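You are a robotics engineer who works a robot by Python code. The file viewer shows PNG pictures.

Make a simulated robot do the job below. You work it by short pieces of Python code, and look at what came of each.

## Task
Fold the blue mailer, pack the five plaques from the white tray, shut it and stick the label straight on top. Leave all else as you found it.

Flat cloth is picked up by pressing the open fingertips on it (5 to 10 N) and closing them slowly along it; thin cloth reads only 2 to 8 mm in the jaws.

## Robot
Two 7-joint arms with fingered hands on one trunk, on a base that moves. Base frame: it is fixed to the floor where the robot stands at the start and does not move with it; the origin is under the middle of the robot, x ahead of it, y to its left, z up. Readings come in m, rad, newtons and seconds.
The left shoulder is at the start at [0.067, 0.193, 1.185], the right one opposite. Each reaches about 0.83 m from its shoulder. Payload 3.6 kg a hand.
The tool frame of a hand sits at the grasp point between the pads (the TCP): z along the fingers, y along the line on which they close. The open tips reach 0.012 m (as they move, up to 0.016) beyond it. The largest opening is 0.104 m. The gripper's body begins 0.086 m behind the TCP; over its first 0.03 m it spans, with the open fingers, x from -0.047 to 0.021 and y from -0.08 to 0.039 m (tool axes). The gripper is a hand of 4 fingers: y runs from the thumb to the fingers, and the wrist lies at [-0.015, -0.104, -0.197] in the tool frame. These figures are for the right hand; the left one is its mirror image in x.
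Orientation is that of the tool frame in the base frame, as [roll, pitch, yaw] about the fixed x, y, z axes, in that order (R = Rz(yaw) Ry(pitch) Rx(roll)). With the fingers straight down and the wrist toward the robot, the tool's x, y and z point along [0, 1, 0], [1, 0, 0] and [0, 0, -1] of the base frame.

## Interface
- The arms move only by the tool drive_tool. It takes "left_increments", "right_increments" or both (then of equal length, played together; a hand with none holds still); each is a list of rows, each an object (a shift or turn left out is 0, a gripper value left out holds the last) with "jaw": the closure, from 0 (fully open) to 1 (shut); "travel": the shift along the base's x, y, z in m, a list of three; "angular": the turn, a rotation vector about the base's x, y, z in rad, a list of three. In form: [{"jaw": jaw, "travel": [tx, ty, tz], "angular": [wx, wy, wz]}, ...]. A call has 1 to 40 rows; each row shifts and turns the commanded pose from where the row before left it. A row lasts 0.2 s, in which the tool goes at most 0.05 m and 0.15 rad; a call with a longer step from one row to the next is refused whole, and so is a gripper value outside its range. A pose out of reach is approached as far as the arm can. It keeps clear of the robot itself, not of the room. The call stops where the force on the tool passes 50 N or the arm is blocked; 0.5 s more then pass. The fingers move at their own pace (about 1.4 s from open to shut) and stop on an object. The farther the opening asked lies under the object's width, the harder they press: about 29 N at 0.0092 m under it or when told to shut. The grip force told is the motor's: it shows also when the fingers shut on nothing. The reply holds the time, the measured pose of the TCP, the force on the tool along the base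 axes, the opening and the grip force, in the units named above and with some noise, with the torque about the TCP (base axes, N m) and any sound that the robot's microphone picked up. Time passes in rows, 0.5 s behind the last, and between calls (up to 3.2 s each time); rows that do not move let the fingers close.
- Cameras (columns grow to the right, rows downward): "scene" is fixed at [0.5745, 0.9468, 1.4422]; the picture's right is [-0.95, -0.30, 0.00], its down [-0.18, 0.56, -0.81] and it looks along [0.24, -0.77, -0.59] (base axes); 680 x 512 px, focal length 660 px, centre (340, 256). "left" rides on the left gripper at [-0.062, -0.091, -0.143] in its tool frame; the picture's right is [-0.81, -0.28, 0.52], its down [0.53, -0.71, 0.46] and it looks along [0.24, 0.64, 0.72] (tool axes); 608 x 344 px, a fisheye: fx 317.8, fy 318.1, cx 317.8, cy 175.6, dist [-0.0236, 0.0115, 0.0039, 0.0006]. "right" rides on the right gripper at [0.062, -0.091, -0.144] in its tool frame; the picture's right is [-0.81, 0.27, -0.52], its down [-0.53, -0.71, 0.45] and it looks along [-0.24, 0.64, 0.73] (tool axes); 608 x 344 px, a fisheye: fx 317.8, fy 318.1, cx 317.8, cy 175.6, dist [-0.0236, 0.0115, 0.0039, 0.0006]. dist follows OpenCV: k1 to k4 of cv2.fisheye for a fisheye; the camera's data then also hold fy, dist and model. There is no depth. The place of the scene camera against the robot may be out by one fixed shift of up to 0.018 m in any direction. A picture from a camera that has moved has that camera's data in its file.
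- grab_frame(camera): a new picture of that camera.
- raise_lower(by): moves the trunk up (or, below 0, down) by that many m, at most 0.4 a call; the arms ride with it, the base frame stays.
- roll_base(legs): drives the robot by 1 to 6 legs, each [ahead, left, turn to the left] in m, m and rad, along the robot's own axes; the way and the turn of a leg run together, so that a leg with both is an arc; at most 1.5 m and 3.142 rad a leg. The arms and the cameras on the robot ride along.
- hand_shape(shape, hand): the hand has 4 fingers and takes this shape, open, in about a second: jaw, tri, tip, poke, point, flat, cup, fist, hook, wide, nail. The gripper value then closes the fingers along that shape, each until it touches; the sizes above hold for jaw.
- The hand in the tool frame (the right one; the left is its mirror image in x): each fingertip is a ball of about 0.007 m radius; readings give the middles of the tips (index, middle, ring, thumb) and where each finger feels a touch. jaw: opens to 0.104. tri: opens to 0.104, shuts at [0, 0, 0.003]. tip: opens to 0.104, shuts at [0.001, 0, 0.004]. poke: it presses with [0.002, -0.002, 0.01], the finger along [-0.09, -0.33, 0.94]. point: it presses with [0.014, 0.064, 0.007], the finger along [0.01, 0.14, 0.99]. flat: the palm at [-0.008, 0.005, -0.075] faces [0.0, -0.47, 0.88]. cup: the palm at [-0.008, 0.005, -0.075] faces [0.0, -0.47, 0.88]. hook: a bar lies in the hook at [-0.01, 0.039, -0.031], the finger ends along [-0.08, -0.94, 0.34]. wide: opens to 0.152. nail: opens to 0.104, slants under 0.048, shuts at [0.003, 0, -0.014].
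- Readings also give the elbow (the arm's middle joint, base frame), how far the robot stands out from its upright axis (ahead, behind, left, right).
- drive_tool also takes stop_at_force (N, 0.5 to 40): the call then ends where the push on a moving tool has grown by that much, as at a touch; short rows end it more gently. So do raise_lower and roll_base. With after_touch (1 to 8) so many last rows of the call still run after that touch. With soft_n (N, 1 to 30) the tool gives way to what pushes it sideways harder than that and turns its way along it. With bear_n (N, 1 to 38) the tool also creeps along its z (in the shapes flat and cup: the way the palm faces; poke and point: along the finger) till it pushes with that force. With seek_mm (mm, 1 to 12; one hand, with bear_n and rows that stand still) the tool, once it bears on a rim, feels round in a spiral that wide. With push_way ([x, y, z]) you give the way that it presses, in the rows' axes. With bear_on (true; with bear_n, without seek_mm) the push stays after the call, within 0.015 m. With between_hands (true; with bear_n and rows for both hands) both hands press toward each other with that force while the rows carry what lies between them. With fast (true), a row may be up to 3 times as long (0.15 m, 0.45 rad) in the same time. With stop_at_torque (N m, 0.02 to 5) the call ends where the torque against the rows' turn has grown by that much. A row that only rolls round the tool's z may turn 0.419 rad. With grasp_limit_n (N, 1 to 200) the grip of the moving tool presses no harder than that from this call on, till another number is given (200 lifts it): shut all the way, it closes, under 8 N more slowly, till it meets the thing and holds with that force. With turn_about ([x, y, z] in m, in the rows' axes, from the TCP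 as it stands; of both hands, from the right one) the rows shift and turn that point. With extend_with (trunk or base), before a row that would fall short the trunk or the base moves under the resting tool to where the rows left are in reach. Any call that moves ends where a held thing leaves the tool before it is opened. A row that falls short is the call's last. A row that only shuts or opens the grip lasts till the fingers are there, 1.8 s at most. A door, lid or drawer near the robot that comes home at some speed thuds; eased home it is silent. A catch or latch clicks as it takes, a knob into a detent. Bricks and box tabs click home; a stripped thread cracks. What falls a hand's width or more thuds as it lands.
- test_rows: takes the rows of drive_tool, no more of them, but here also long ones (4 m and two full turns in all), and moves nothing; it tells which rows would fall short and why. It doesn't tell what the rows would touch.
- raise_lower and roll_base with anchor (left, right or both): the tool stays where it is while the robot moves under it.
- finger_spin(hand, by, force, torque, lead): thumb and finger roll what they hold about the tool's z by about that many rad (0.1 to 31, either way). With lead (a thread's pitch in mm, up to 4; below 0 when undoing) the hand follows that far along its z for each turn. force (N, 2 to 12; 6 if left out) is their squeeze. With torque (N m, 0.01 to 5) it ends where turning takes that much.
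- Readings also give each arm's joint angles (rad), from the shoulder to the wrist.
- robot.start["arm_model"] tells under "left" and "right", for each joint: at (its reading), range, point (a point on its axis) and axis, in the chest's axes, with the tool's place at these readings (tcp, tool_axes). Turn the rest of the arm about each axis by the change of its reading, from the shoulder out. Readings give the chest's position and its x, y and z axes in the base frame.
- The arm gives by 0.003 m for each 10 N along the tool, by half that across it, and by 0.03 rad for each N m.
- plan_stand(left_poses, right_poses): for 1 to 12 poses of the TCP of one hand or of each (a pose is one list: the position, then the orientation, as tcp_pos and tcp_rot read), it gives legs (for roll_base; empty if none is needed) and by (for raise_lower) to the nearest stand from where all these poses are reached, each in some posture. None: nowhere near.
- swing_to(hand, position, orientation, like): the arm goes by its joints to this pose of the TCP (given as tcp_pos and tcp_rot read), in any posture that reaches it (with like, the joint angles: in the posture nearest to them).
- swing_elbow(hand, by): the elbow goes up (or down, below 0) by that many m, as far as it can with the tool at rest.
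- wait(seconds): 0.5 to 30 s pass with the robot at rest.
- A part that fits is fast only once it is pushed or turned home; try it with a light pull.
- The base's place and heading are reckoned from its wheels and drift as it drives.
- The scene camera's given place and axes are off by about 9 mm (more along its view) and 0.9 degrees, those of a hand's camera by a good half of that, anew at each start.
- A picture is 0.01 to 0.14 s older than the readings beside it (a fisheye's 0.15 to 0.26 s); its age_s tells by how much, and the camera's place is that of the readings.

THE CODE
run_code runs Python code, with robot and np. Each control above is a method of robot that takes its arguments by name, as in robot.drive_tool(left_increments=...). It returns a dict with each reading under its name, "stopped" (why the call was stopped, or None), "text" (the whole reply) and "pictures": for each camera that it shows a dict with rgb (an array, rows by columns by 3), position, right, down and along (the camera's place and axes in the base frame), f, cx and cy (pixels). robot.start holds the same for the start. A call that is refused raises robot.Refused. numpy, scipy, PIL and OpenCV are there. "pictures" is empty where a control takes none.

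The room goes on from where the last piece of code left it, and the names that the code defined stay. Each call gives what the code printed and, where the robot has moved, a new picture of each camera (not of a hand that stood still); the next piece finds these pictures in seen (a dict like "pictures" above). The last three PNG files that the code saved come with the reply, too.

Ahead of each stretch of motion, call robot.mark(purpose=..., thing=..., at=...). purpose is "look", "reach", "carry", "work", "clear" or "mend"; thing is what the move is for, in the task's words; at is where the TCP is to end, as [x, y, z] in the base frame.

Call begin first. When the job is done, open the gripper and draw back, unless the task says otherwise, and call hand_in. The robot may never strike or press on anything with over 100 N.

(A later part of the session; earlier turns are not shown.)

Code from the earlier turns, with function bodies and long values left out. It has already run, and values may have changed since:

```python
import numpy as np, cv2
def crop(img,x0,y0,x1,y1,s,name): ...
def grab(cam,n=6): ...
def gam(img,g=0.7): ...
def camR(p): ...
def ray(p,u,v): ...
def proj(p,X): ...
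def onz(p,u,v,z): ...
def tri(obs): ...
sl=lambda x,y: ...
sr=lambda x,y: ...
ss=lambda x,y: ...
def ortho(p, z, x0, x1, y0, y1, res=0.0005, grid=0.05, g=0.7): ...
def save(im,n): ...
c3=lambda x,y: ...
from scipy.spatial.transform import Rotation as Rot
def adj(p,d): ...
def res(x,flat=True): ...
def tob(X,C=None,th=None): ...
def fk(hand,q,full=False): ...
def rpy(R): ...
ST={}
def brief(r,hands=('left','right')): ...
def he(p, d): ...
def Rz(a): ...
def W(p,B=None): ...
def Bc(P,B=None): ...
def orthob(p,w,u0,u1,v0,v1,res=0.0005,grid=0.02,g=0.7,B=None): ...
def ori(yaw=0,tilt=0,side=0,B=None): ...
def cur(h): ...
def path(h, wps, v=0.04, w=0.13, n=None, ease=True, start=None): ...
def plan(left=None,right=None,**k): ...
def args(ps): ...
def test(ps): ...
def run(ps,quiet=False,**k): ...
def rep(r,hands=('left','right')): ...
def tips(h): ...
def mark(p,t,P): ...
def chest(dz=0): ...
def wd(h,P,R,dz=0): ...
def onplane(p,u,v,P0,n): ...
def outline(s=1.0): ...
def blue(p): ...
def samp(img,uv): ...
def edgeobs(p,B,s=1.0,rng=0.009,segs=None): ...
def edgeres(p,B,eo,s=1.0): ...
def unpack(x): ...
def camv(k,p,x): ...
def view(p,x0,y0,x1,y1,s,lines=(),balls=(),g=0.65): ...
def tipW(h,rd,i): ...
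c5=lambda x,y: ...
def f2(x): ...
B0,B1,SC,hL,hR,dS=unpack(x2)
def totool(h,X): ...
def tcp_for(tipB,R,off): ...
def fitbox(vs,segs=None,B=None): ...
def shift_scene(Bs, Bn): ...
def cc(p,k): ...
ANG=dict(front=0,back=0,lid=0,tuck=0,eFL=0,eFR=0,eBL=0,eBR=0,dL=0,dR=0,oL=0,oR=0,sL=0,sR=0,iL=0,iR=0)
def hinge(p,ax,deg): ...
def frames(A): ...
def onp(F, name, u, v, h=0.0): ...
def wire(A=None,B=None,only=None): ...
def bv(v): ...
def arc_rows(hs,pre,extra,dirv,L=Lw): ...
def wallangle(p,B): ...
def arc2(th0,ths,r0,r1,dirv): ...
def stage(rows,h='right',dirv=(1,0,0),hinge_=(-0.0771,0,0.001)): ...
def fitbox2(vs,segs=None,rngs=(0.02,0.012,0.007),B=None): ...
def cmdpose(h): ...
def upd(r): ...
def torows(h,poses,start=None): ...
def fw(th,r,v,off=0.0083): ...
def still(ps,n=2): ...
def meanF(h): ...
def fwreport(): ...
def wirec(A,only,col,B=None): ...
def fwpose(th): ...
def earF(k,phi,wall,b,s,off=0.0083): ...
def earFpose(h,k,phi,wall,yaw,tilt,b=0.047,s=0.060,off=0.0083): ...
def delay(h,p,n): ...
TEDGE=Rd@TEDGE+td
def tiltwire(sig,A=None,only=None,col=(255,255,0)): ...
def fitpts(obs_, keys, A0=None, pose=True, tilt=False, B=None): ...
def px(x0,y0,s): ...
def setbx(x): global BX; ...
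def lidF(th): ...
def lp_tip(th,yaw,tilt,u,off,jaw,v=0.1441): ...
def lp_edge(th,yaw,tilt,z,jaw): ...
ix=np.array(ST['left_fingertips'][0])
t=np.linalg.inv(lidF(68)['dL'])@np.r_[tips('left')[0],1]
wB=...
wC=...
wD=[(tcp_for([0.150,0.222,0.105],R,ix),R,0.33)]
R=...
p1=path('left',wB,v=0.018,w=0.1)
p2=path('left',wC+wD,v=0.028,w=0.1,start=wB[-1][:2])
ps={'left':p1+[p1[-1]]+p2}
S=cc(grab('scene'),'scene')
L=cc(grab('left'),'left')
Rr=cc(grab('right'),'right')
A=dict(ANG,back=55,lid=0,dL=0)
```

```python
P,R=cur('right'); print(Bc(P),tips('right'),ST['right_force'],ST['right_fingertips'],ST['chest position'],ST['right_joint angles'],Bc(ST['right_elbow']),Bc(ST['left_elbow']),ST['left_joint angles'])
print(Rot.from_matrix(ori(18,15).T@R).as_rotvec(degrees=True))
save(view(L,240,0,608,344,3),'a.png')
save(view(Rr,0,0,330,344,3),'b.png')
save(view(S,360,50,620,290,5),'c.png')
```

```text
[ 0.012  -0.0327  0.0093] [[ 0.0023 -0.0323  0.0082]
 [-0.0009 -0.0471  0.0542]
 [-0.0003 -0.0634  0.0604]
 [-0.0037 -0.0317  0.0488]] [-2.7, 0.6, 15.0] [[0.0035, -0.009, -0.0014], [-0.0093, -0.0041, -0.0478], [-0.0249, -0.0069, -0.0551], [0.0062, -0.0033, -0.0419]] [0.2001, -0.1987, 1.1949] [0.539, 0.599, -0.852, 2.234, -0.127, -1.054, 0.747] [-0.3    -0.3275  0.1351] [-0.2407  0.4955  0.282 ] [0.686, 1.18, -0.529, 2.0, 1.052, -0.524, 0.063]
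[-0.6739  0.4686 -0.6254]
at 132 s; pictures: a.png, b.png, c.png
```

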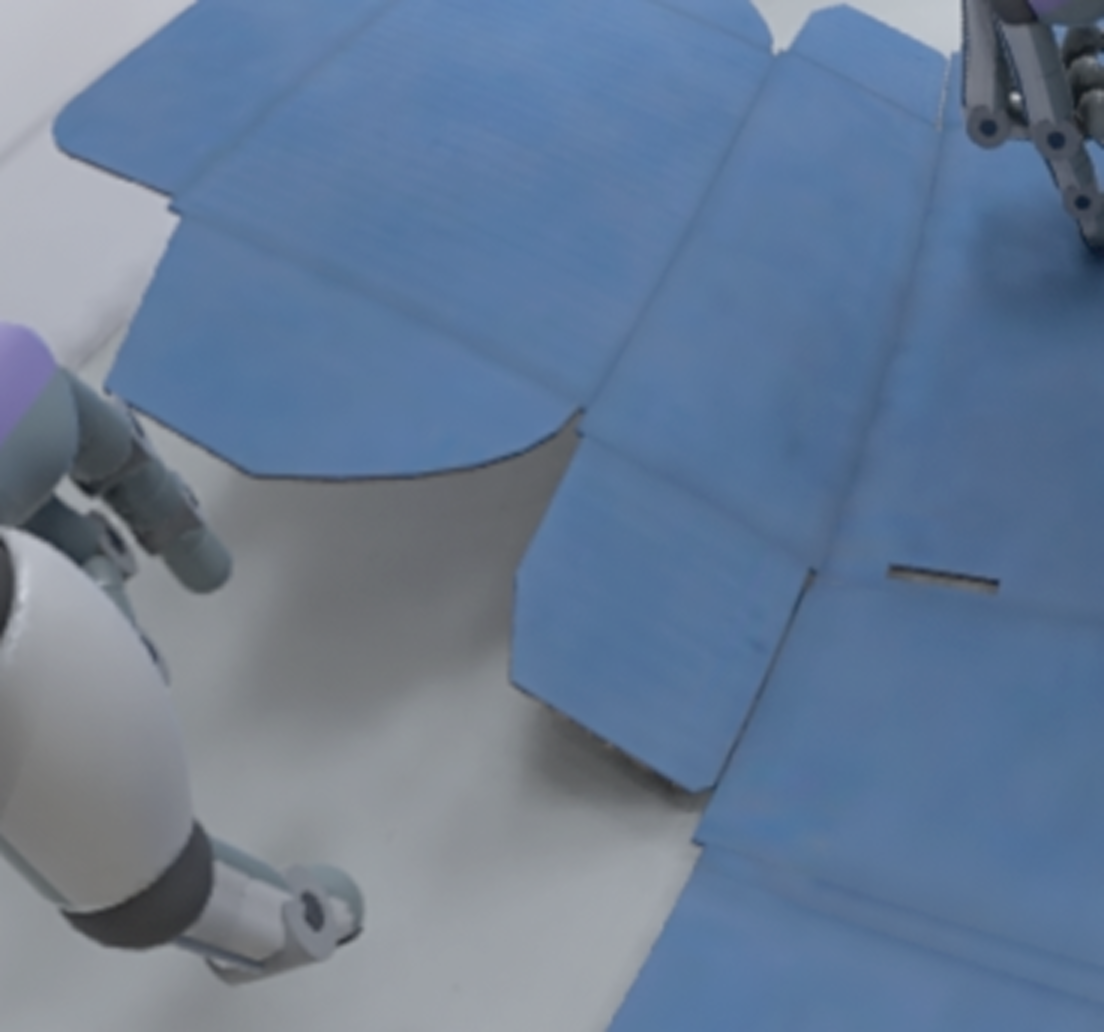

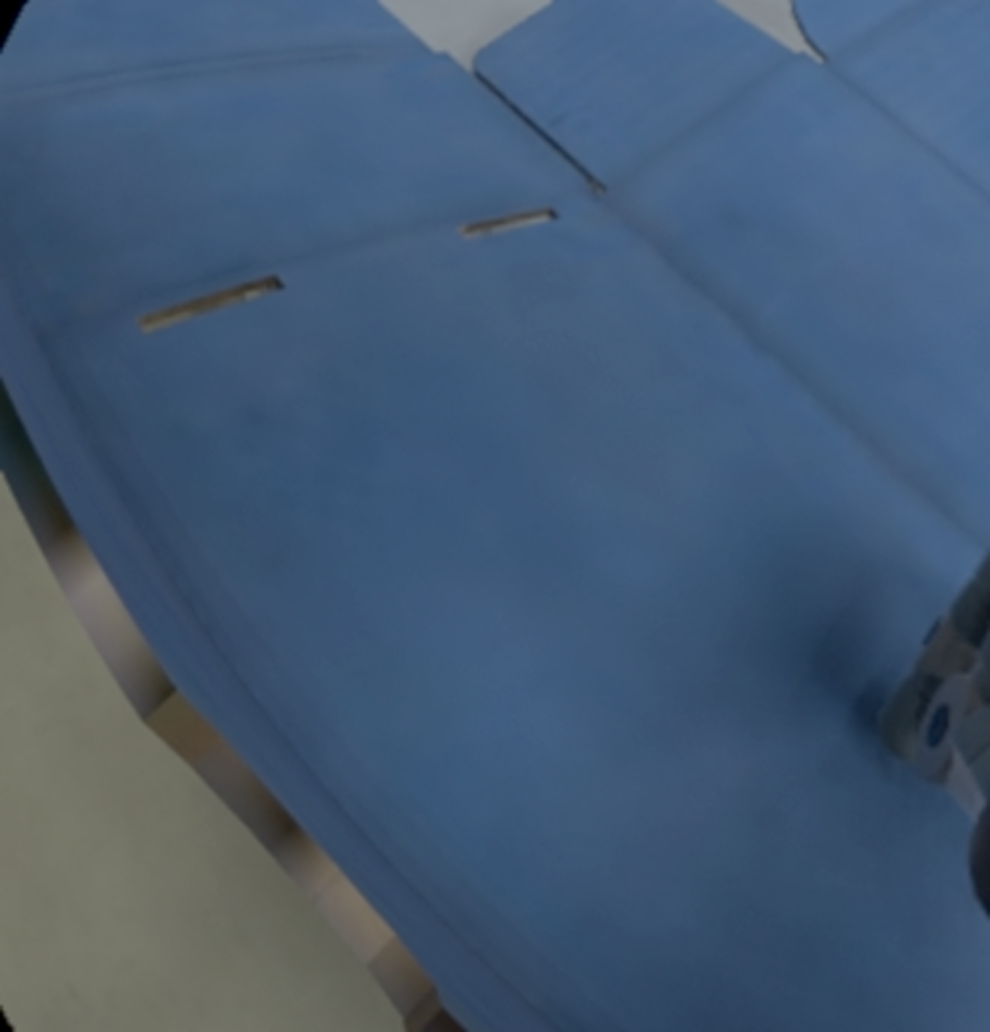

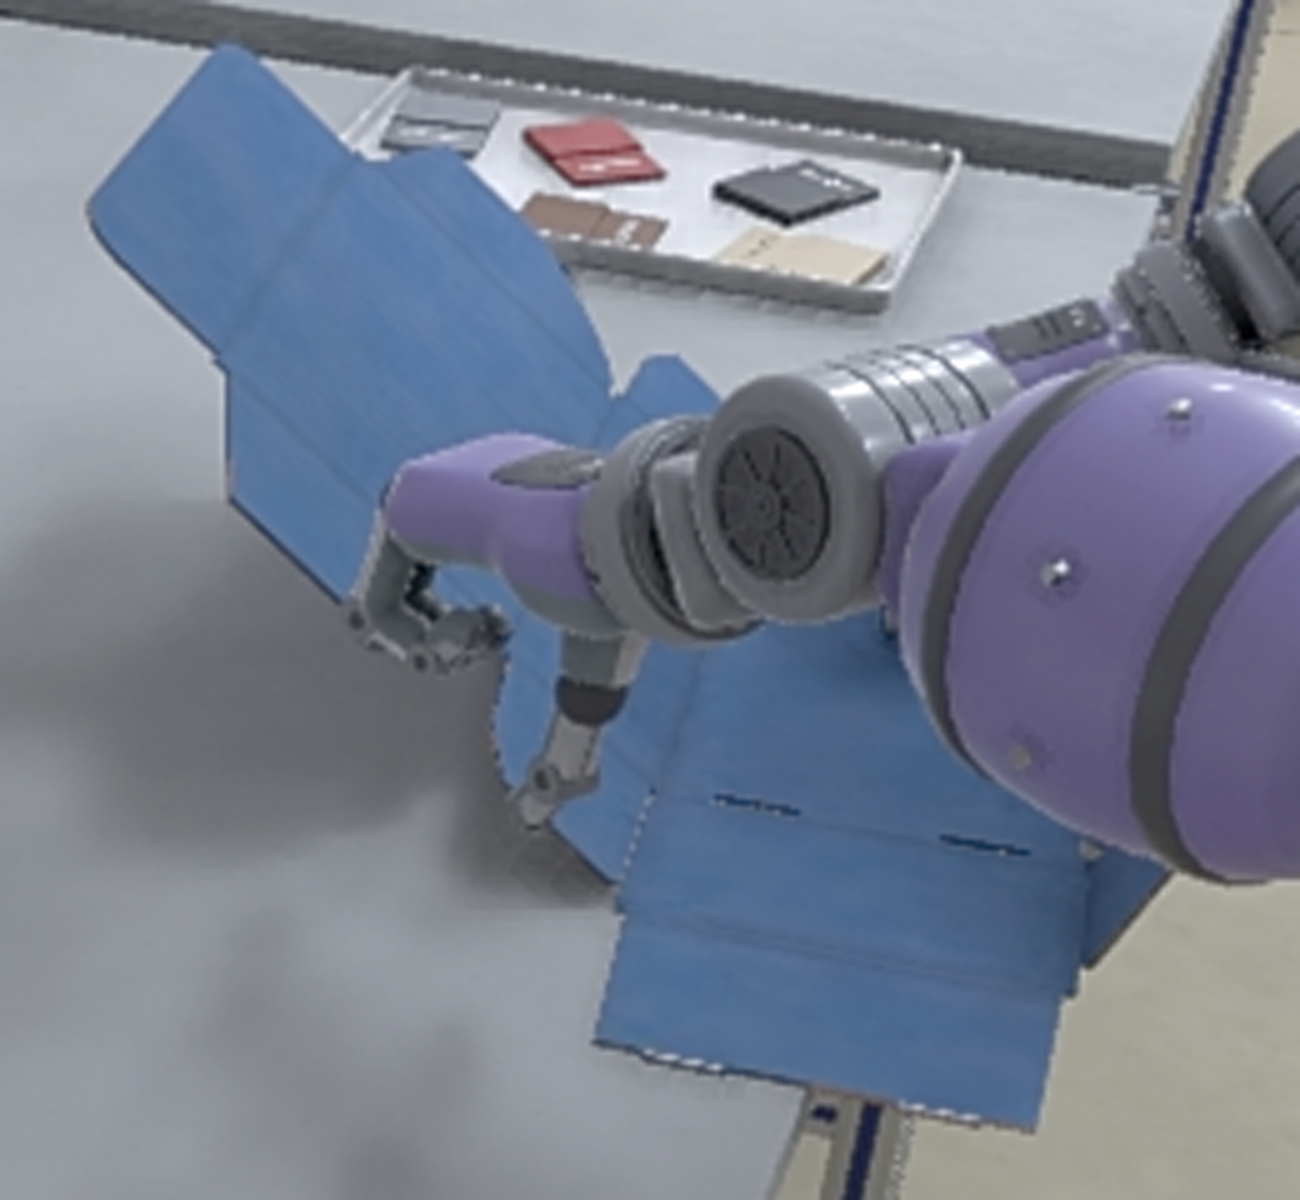

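```python
a=px(240,0,3);b=px(0,0,3);c=px(360,50,5)
ob=[(L,'lid',(0.3095,0.111),a(167,208)),(L,'dL',(0.278,0.18),a(106,387)),(L,'dL',(0.224,0.18),a(252,474)),(L,'lid',(0.1588,0.111),a(583,409)),(L,'back',(0.079,0.1175),a(812,571)),(L,'eBL',(0.1395,0.1905),a(511,681)),(L,'oL',(0.0785,0.2005),a(695,841)),(L,'base',(0.041,0.114),a(944,578)),(L,'lid',(0.1588,-0.111),a(776,53)),
(Rr,'lid',(0.1588,0.111),b(824,60)),(Rr,'back',(0.079,0.1175),b(603,190)),(Rr,'oL',(0.0785,0.2005),b(447,53)),(Rr,'base',(0.041,0.114),b(508,222)),(Rr,'base',(-0.041,0.114),b(211,304)),(Rr,'front',(-0.157,0.011),b(147,720)),
(S,'iL',(0.0715,0.283),c(595,1041)),(S,'iL',(-0.0715,0.283),c(1036,1128)),(S,'oL',(0.0785,0.2005),c(617,909)),(S,'oL',(-0.0785,0.2005),c(1077,994)),(S,'base',(0.041,0.114),c(757,804)),(S,'base',(-0.041,0.114),c(985,846)),(S,'dL',(0.278,0.18),c(229,497)),(S,'lid',(0.3095,0.111),c(216,360)),(S,'eFL',(-0.0835,0.1905),c(1090,968))]
x=fitpts(ob,['back','lid','dL','front'],dict(ANG,back=38,lid=0,dL=0,front=62))
setbx(x); ANG.update(back=x[4],lid=x[5],dL=x[6],front=x[7])
print(tips('right'),Bc(TEDGE))
save(view(Rr,0,0,608,344,2,wire()),'c.png'); save(view(S,360,50,680,290,4,wire()),'a.png')
```

```text
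du dv [-0.0058 -0.0004] yaw 1.87 tilt -0.00 {'back': 38.8, 'lid': -0.9, 'dL': 1.0, 'front': 67.7} res [-1.3, -0.2, -2.4, 0.3, -0.5, 0.2, -0.0, -0.4, 1.5, -1.2, -0.6, -1.9, 0.9, -0.9, 0.4, -0.2, -1.5, 1.2, 0.1, -0.4, -0.3, 1.9, -2.0, -0.2, 0.2, 1.8, -0.4, 2.3, -0.5, -0.5, -0.6, 0.3, -0.5, 0.7, -0.4, 0.2, -0.6, 0.6, 0.0, 0.6, -0.1, 0.4, -0.6, 0.3, -0.9, 0.2, -1.3, 0.2]
{'C': array([ 0.5298, -0.25  ]), 'th': np.float64(-0.043991238392660226)} -2.5205122954533024
[[ 0.0071 -0.0321  0.0082]
 [ 0.0034 -0.0468  0.0542]
 [ 0.0034 -0.0631  0.0604]
 [ 0.0011 -0.0313  0.0488]] [-0.0235  0.0155  0.    ]
at 132 s; pictures: c.png, a.png
```

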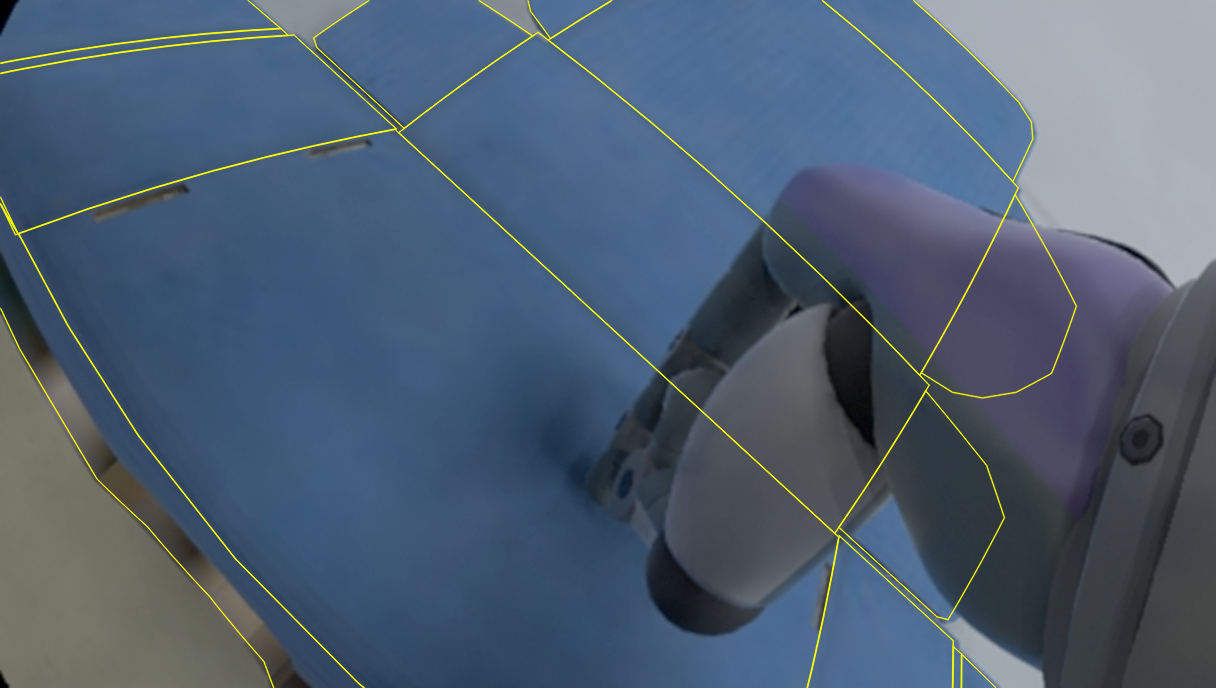

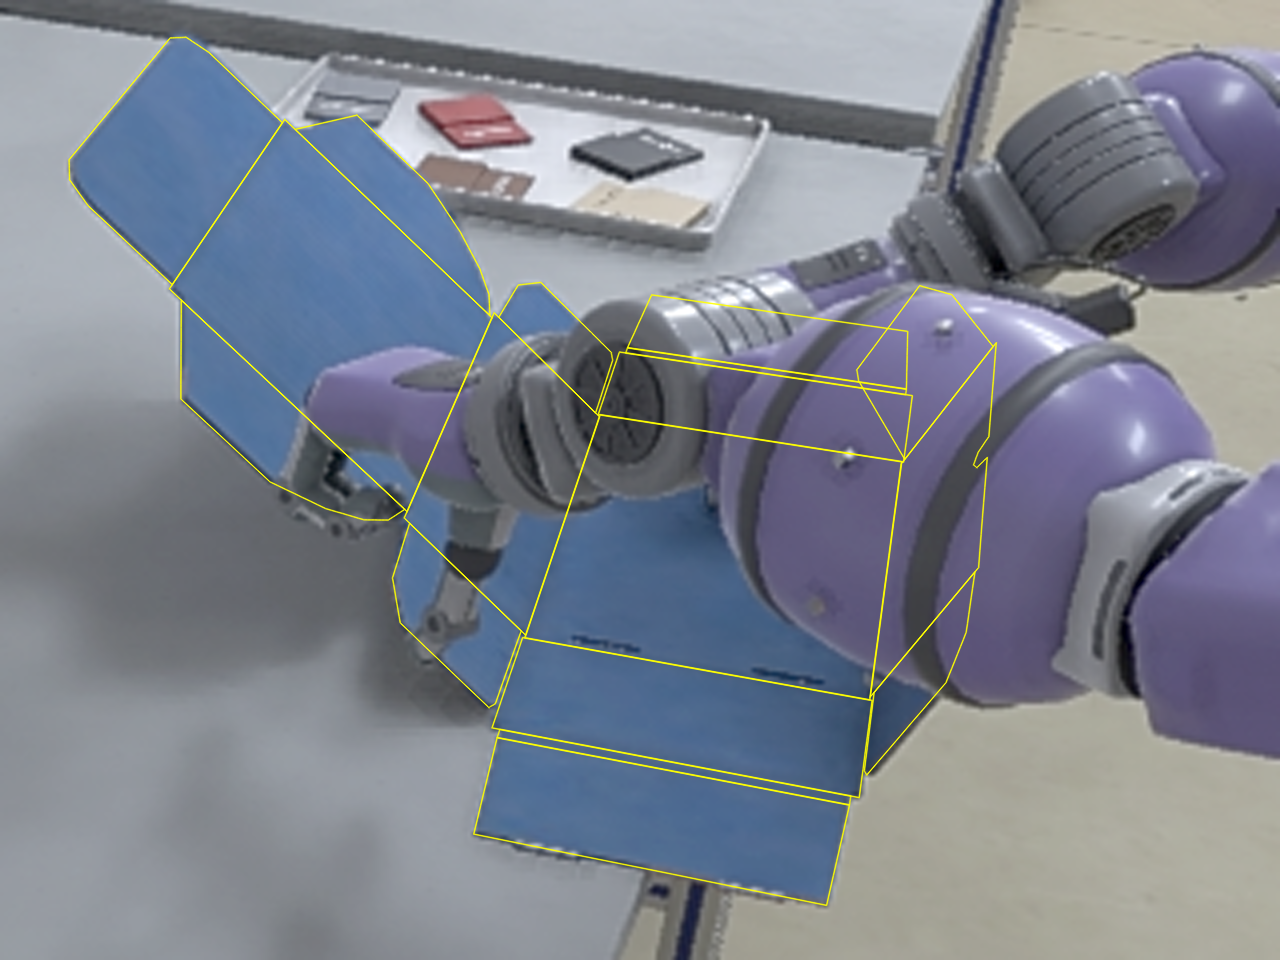

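```python
def earpt(nm,phi,wall,b,s,off=0.0):
    wl='front' if nm[1]=='F' else 'back'; sg=-1 if nm[1]=='F' else 1; m=1 if nm[2]=='L' else -1
    F=frames(dict(ANG,**{wl:wall,nm:phi})); return onp(F,nm,sg*(0.0775+b),m*(0.1175+s),-off)
def earpin(nm,phi,wall,b=0.056,s=0.059,depth=0.013):
    # centre of an upright finger's tip that pushes the ear: on the top edge while the ear overhangs, else on its face
    face=earpt(nm,phi,wall,b,s,0.0078); n=(face-earpt(nm,phi,wall,b,s))/0.0078
    if n[2]>=0: return face
    bt=np.interp(s,[0,0.0485,0.073],[0.077,0.074,0.062]); e=earpt(nm,phi,wall,bt,s); nh=np.r_[n[:2],0]/np.linalg.norm(n[:2])
    edge=e+0.0078*nh-[0,0,depth]; k=min(1,-n[2]/0.2); return k*edge+(1-k)*face
IXv={'left':np.array([0.0,0.0419,0.0016]),'right':np.array([0.0,0.0419,0.0016])}
def ipose(h,X,yaw,tilt,side=0,jaw=None,off=None):
    R=ori(yaw,tilt,side); return (tcp_for(np.array(X,float),R,IXv[h] if off is None else off),R,jaw)
sched=[(0,39,-35,8),(3,51,-35,12),(10,66,-35,17),(28,72,-37,19),(45,68,-39,19),(62,60,-41,18),(90,47,-45,16),(115,36,-48,15),(136,29,-50,14)]
X0=earpin('eBL',0,39)
wE=[ipose('left',X0+[0.013,0.016,0.022],-35,10),ipose('left',X0+[0.008,0.002,0.0],-35,8)]+[ipose('left',earpin('eBL',f,t),y,tl) for f,t,y,tl in sched[1:]]
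for P,R,j in wE:
    print(Bc(P+R@IXv['left']),'thumb',Bc(P+R@np.array([0,-0.042,0.002])),round(wd('left',P,R),3))
print(tips('left')[0])
ps=plan(left=wE,v=0.014,w=0.1); test(ps)
save(view(L,0,0,608,344,2,wire()+[(np.array([P+R@IXv['left'] for P,R,j in ps['left']]),(255,0,0))]),'b.png')
```

```text
[0.1511 0.1916 0.0529] thumb [0.0835 0.2389 0.0379] 0.368
[0.1461 0.1776 0.0309] thumb [0.0781 0.2252 0.0188] 0.373
[0.1256 0.176  0.043 ] thumb [0.0584 0.223  0.0251] 0.349
[0.1033 0.1761 0.0545] thumb [0.0377 0.2221 0.0296] 0.328
[0.0789 0.1725 0.0615] thumb [0.0156 0.2202 0.0338] 0.312
[0.0696 0.1641 0.0668] thumb [0.008  0.2139 0.0392] 0.304
[0.0697 0.1515 0.073 ] thumb [0.0096 0.2038 0.0467] 0.301
[0.0722 0.1247 0.0816] thumb [0.0152 0.1816 0.0581] 0.3
[0.089  0.0991 0.0792] thumb [0.0348 0.1593 0.0571] 0.319
[0.1033 0.0801 0.0684] thumb [0.0511 0.1424 0.0477] 0.341
[0.1688 0.2109 0.099 ]
{'left': 20} every row is in reach
left fingertips at the last pose, as now bent (base frame): [[0.638, -0.173, 0.85], [0.61, -0.123, 0.886], [0.62, -0.109, 0.893], [0.587, -0.108, 0.829]]
at 132 s; pictures: scene, b.png
```

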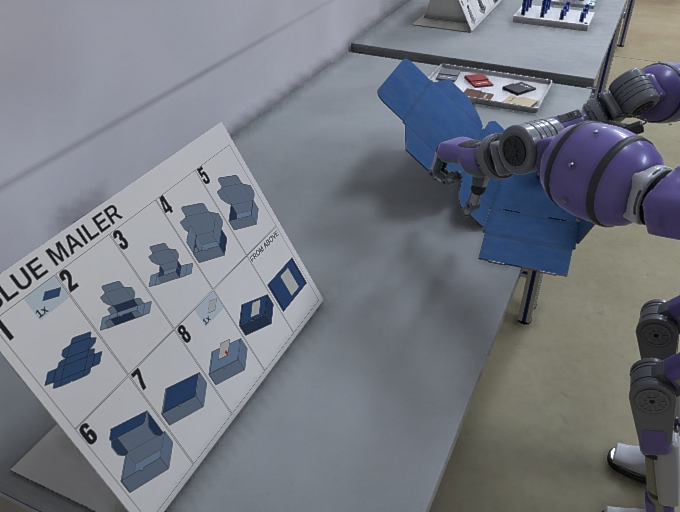

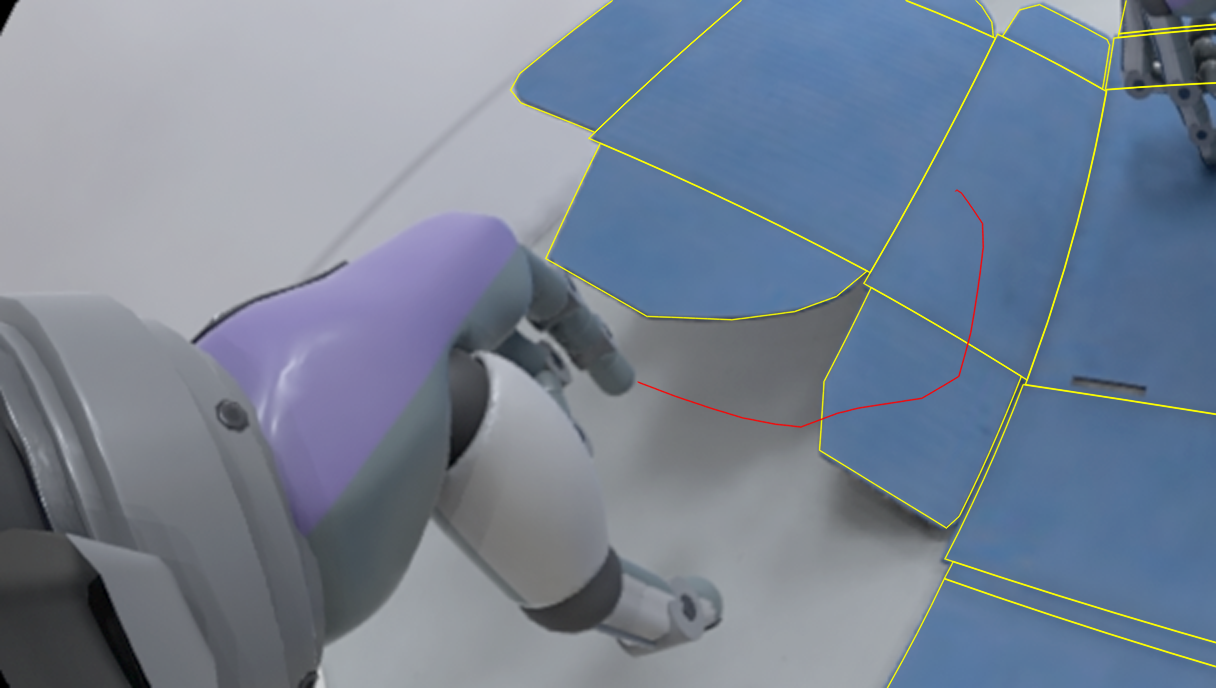

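```python
mark('work','blue mailer: left back ear',wE[-1][0])
r=run(still(plan(left=wE,v=0.012,w=0.1),2)); print(meanF('left'),meanF('right'))
S=cc(grab('scene'),'scene'); L=cc(grab('left'),'left'); Rr=cc(grab('right'),'right')
A=dict(ANG,back=29,eBL=136)
save(view(L,0,0,608,344,2,wire(A)),'b.png')
save(view(Rr,0,0,608,344,2,wire(A)),'c.png')
```

```text
t 137.0 stopped: None
  left box [0.0774 0.1134 0.0609] F [0.4 0.4 0.3] M [-0.01  0.01 -0.03] w 0.0702 gf 0.1
    tips [[0.1033, 0.0812, 0.0688], [0.0743, 0.1307, 0.1054], [0.083, 0.1445, 0.1131], [0.0508, 0.1439, 0.0488]]
  * left_mean force [0.57, 0.94, 0.64]
  * left_touch [[-0.0041, 0.0457, 0.01], None, None, None]
  * right_mean force [-2.54, -0.14, 14.7]
  * right_still pressing with 15
  * right_touch [[0.004, 0.006, 0.0105], None, None, None]
  * left joints allow a turn about the tool's z of [3.665, -2.269]
[0.5281 0.9642 0.64  ] [-2.5314 -0.2516 14.7   ]
at 137 s; pictures: scene, left, b.png, c.png
```

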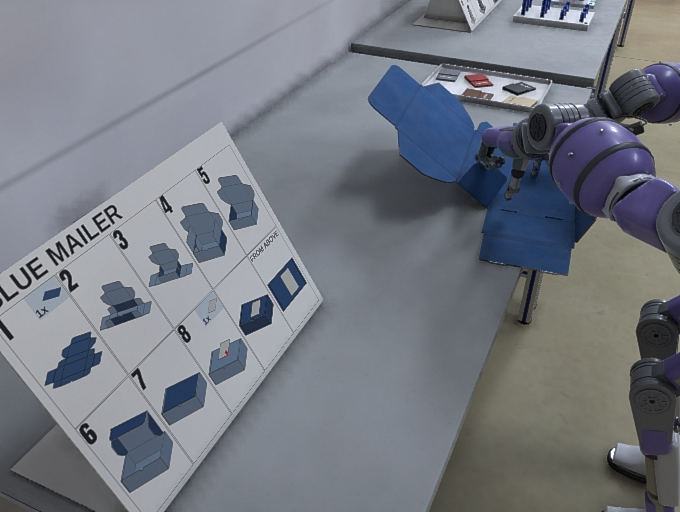

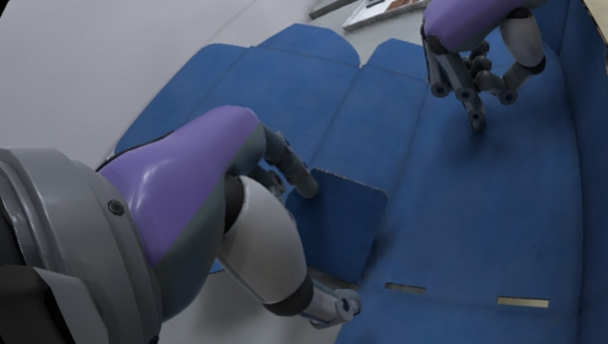

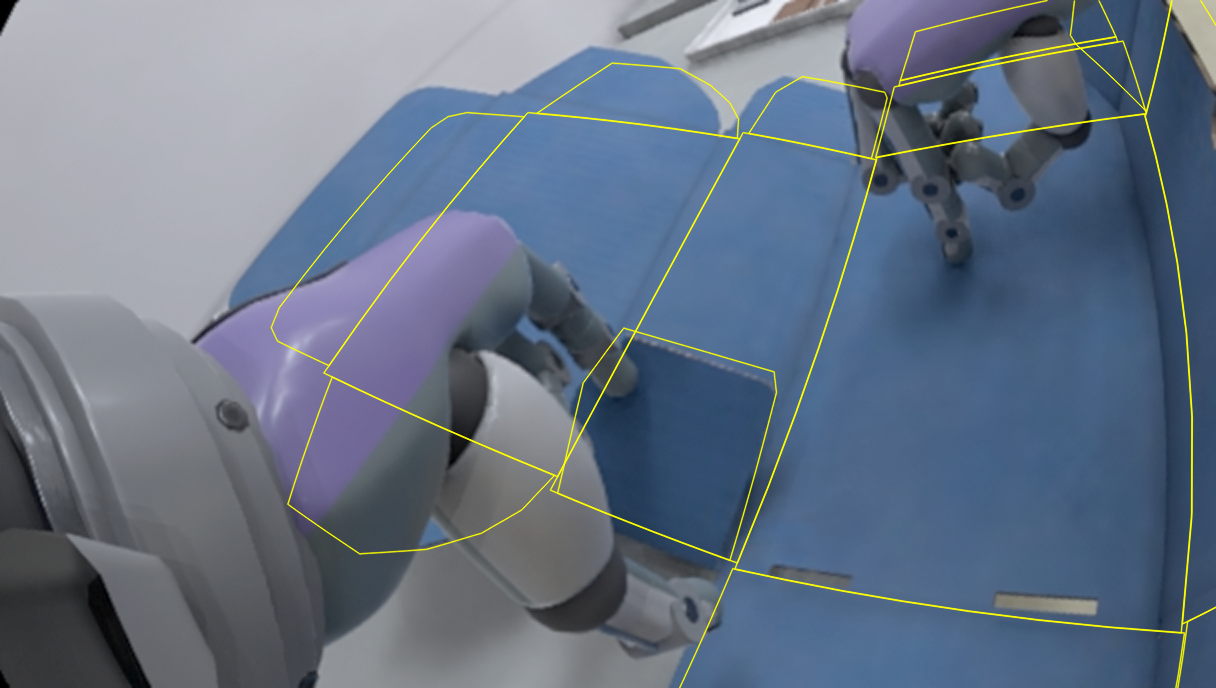

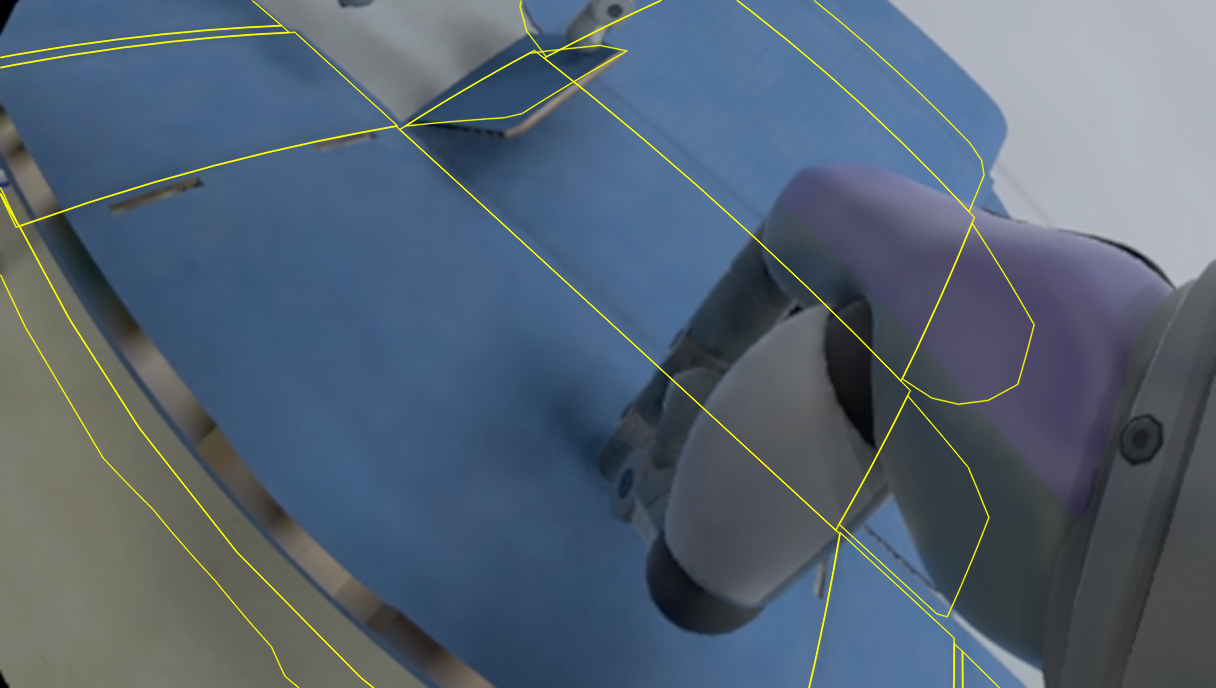

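```python
save(view(L,280,0,608,344,3),'a.png')
save(view(Rr,0,0,330,344,3),'b.png')
save(view(S,360,50,620,290,5),'c.png'); print(ST['right_fingertips'][0],Bc(cur('right')[0]))
```

```text
[0.0023, 0.0025, 0.0029] [ 0.0167 -0.0331  0.0102]
at 137 s; pictures: a.png, b.png, c.png
```

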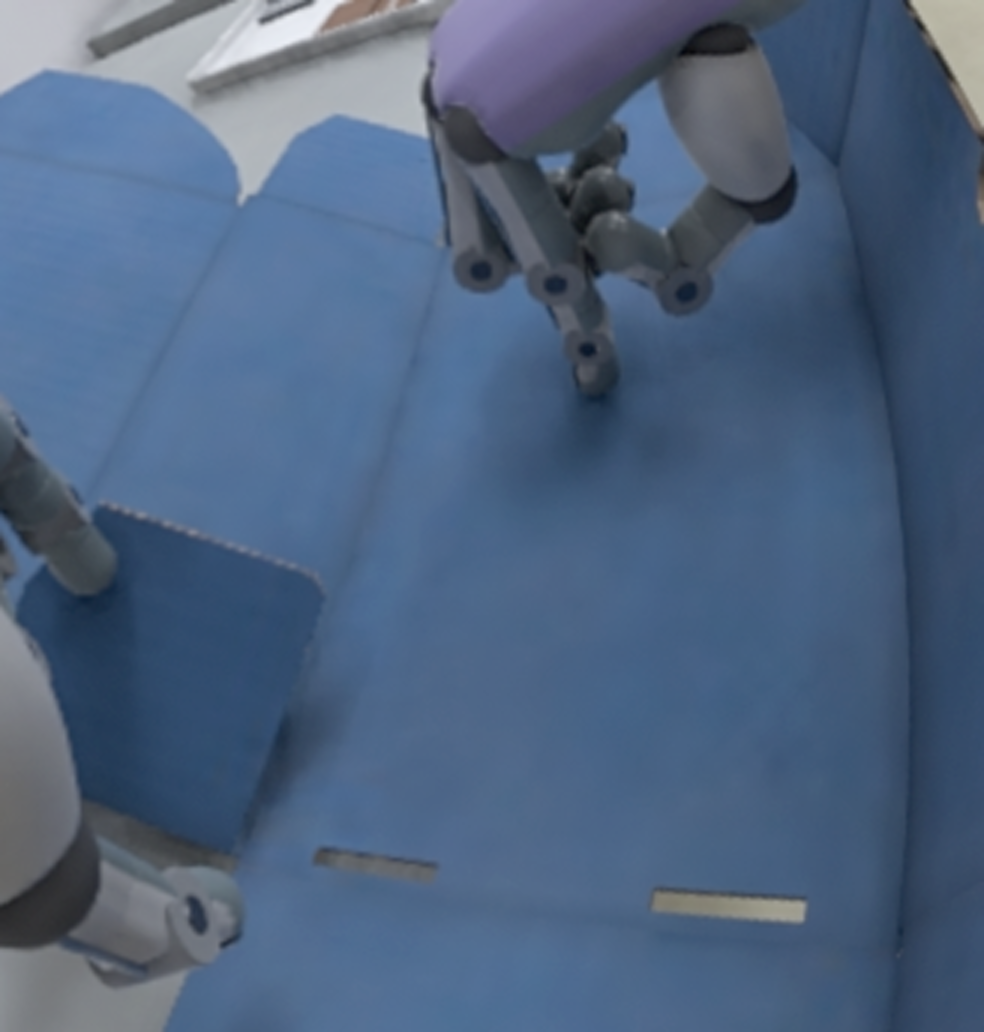

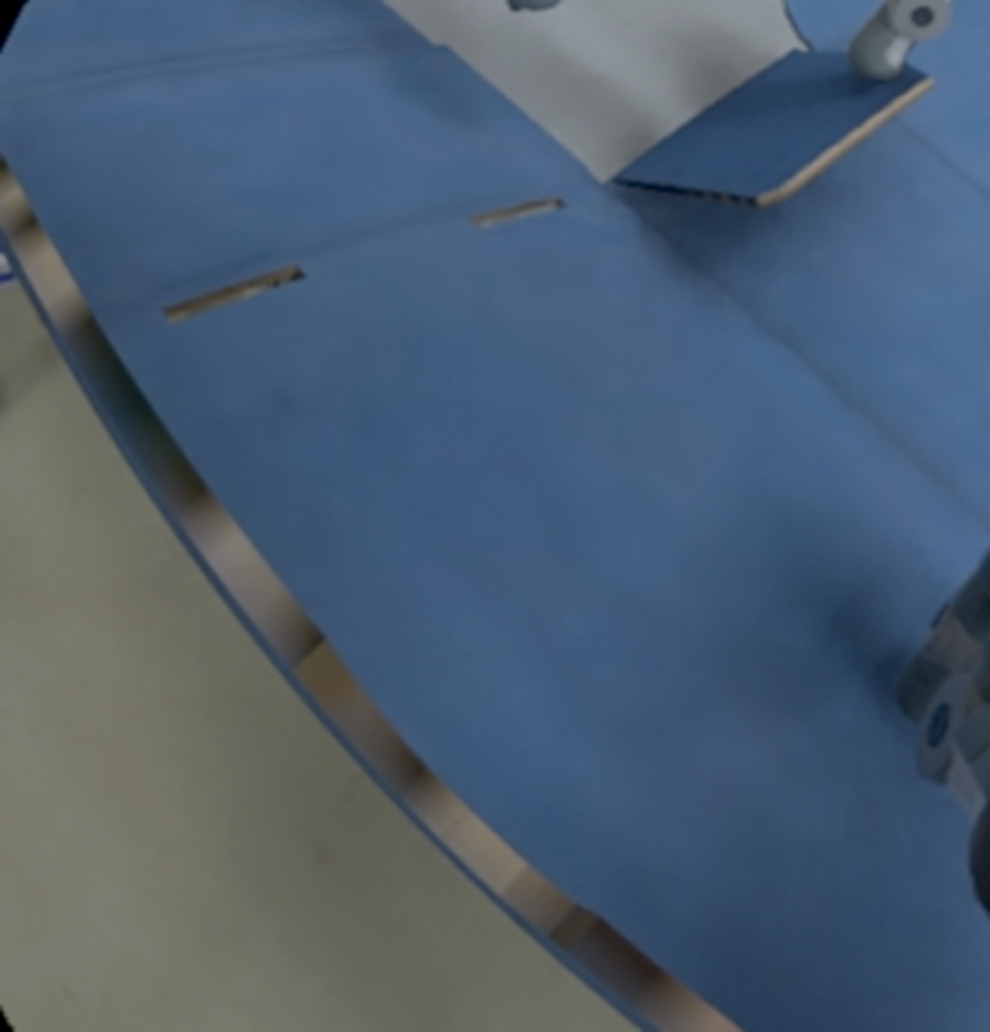

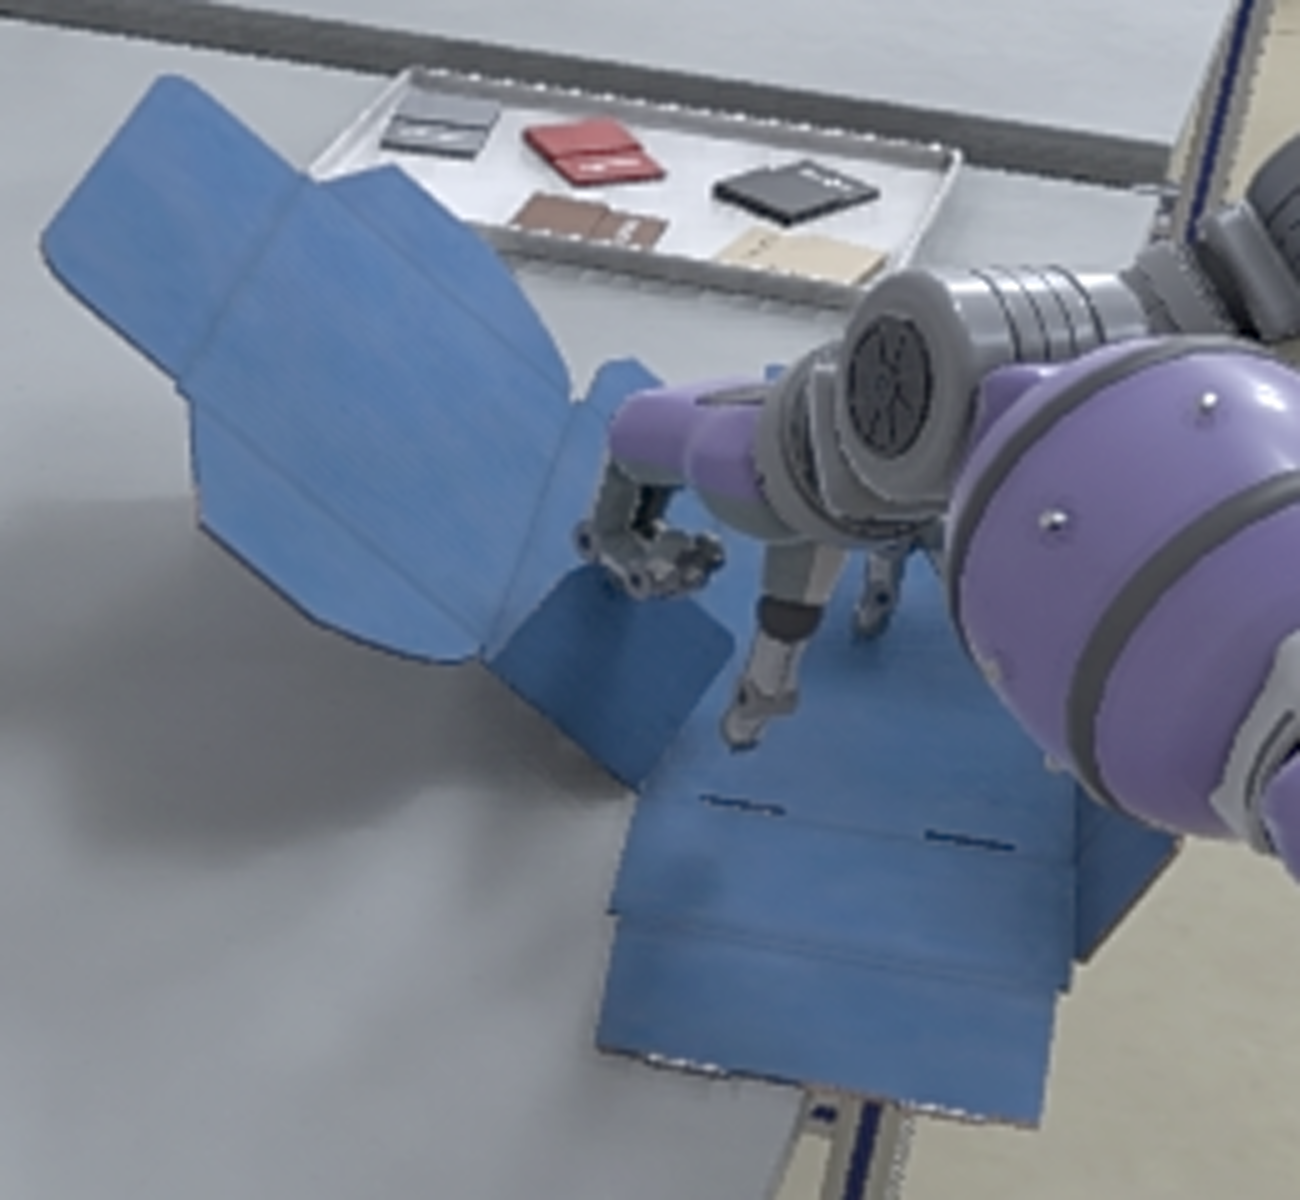

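```python
a=px(280,0,3);b=px(0,0,3);c=px(360,50,5)
ob=[(L,'base',(0.041,0.114),a(376,865)),(L,'base',(-0.041,0.114),a(729,905)),(L,'lid',(0.1588,-0.111),a(241,203)),(L,'back',(0.079,-0.1175),a(441,244)),(L,'base',(-0.0775,-0.1175),a(836,166)),(L,'eBL',(0.1395,0.1905),a(105,504)),(L,'dR',(0.278,-0.18),a(45,70)),
(Rr,'base',(0.0775,0.12),b(603,182)),(Rr,'oL',(0.0785,0.2005),b(450,47)),(Rr,'base',(0.041,0.114),b(517,212)),(Rr,'base',(-0.041,0.114),b(234,294)),(Rr,'front',(-0.157,0.011),b(310,655)),(Rr,'eBL',(0.1395,0.1905),b(932,80)),
(S,'iL',(0.0715,0.283),c(596,1047)),(S,'iL',(-0.0715,0.283),c(1038,1126)),(S,'oL',(0.0785,0.2005),c(608,912)),(S,'oL',(-0.0785,0.2005),c(1069,991)),(S,'base',(0.041,0.114),c(742,804)),(S,'base',(-0.041,0.114),c(970,841)),(S,'dL',(0.278,0.18),c(198,523)),(S,'lid',(0.3095,0.111),c(177,388)),(S,'eFL',(-0.0835,0.1905),c(1085,964))]
x=fitpts(ob,['back','lid','eBL','front'],dict(ANG,back=33,lid=0,dL=0,eBL=135))
setbx(x); ANG.update(back=38,front=x[7],eBL=68,dL=0)
print(tips('right')[0],Bc(TEDGE))
wR=[ipose('left',earpin('eBL',112,35)+[0,0,0.004],-52,14),ipose('left',earpin('eBL',80,38)+[-0.008,0,0.006],-55,14),ipose('left',[0.01,0.185,0.092],-62,15),ipose('left',[-0.085,0.212,0.072],-70,17,9)]
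X0=earpin('eFL',0,68,depth=0.018)
schedF=[(3,76,-70,17,12),(10,86,-70,17,12),(28,88,-70,17,12),(45,86,-70,17,11),(62,82,-70,17,9),(90,73,-70,17,5),(115,66,-70,17,2),(136,61,-70,17,0)]
wF=[ipose('left',X0+[-0.016,0.024,0.008],-70,17,12),ipose('left',X0+[-0.010,0.003,0.0],-70,17,12)]+[ipose('left',earpin('eFL',f,t,b=0.049,depth=0.018),y,tl,sd) for f,t,y,tl,sd in schedF]
for P,R,j in wR+wF: print(Bc(P+R@IXv['left']),'thumb',Bc(P+R@np.array([0,-0.042,0.002])),round(wd('left',P,R),3))
p1=path('left',wR+wF[:2],v=0.028); p2=path('left',wF[2:],v=0.012,start=wF[1][:2]); test({'left':p1+p2})
```

```text
du dv [0.0092 0.0007] yaw 2.06 tilt -0.00 {'back': 37.3, 'lid': -2.0, 'eBL': 141.4, 'front': 67.7} res [0.7, -1.3, 2.1, -2.4, -1.7, -0.5, -1.0, 2.1, 1.3, 3.5, -1.6, -3.8, -1.8, 0.0, -1.7, -0.6, -2.8, -1.3, 1.2, 0.5, 0.9, 0.9, -0.7, -0.7, 2.2, -0.4, -0.6, 0.3, -0.3, 0.5, -0.1, 0.4, -0.2, 0.3, 0.1, 0.7, -0.0, 0.6, -0.3, 0.2, -0.3, -0.4, -1.7, -0.0]
{'C': array([ 0.5391, -0.2497]), 'th': np.float64(-0.008024758080643672)} -0.4597847696343855
[ 0.0087 -0.031   0.0081] [-0.0322  0.0159  0.    ]
[0.0898 0.1021 0.0837] thumb [0.0398 0.1662 0.063 ] 0.328
[0.0851 0.1348 0.0828] thumb [0.0385 0.2014 0.0621] 0.336
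[0.01  0.185 0.092] thumb [-0.028   0.2565  0.0699] 0.307
[-0.085  0.212  0.072] thumb [-0.1123  0.2873  0.0471] 0.275
[-0.1265  0.1996  0.0543] thumb [-0.1539  0.2749  0.0294] 0.259
[-0.1205  0.1786  0.0463] thumb [-0.1479  0.2539  0.0214] 0.257
[-0.0985  0.1759  0.05  ] thumb [-0.1258  0.2512  0.0251] 0.261
[-0.0785  0.176   0.0504] thumb [-0.1058  0.2513  0.0255] 0.27
[-0.0582  0.1724  0.0505] thumb [-0.0856  0.2477  0.0256] 0.278
[-0.0449  0.1639  0.0524] thumb [-0.0723  0.2392  0.0275] 0.283
[-0.0371  0.1513  0.0564] thumb [-0.0644  0.2266  0.0315] 0.285
[-0.0352  0.1247  0.0646] thumb [-0.0626  0.2     0.0397] 0.282
[-0.0453  0.0991  0.0683] thumb [-0.0727  0.1744  0.0434] 0.274
[-0.0602  0.0801  0.0659] thumb [-0.0876  0.1554  0.041 ] 0.268
{'left': 29} every row is in reach
left fingertips at the last pose, as now bent (base frame): [[0.479, -0.17, 0.847], [0.47, -0.112, 0.88], [0.483, -0.102, 0.887], [0.453, -0.093, 0.822]]
at 137 s; pictures: scene
```

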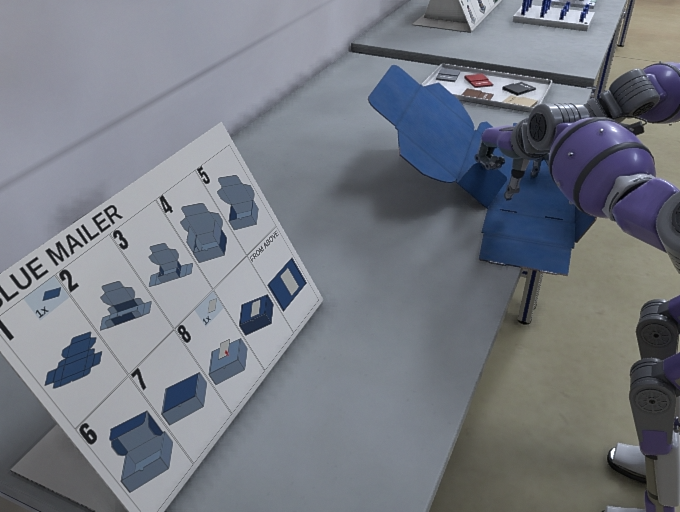

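```python
mark('work','blue mailer: left front ear',wF[-1][0])
r=run(still({'left':p1+p2},2)); print(meanF('left'),meanF('right'),ST['right_fingertips'][0])
S=cc(grab('scene'),'scene'); L=cc(grab('left'),'left'); Rr=cc(grab('right'),'right')
A=dict(ANG,front=62,eFL=136)
save(view(S,360,50,680,290,4,wire(A)),'a.png')
save(view(L,0,0,608,344,2,wire(A)),'b.png')
save(view(Rr,0,0,608,344,2,wire(A)),'c.png')
```

```text
t 145.0 stopped: None
  left box [-0.0732  0.1176  0.0554] F [-0.3  0.7 -0.3] M [ 0.01 -0.03 -0.01] w 0.0694 gf 0.0
    tips [[-0.0594, 0.0795, 0.0649], [-0.0704, 0.1371, 0.099], [-0.0574, 0.1474, 0.1063], [-0.0874, 0.1548, 0.0413]]
  * left_mean force [0.19, 0.52, 0.49]
  * left_touch [[-0.0027, 0.0439, 0.0086], None, None, None]
  * right_mean force [-4.47, -1.41, 15.37]
  * right_still pressing with 15
  * right_touch [[0.0038, 0.0066, 0.0112], None, None, None]
  * left joints allow a turn about the tool's z of [4.014, -0.349]
[0.1858 0.5215 0.49  ] [-4.4585 -1.4458 15.37  ] [0.0017, 0.0027, 0.0042]
at 145 s; pictures: scene, left, a.png, b.png, c.png
```

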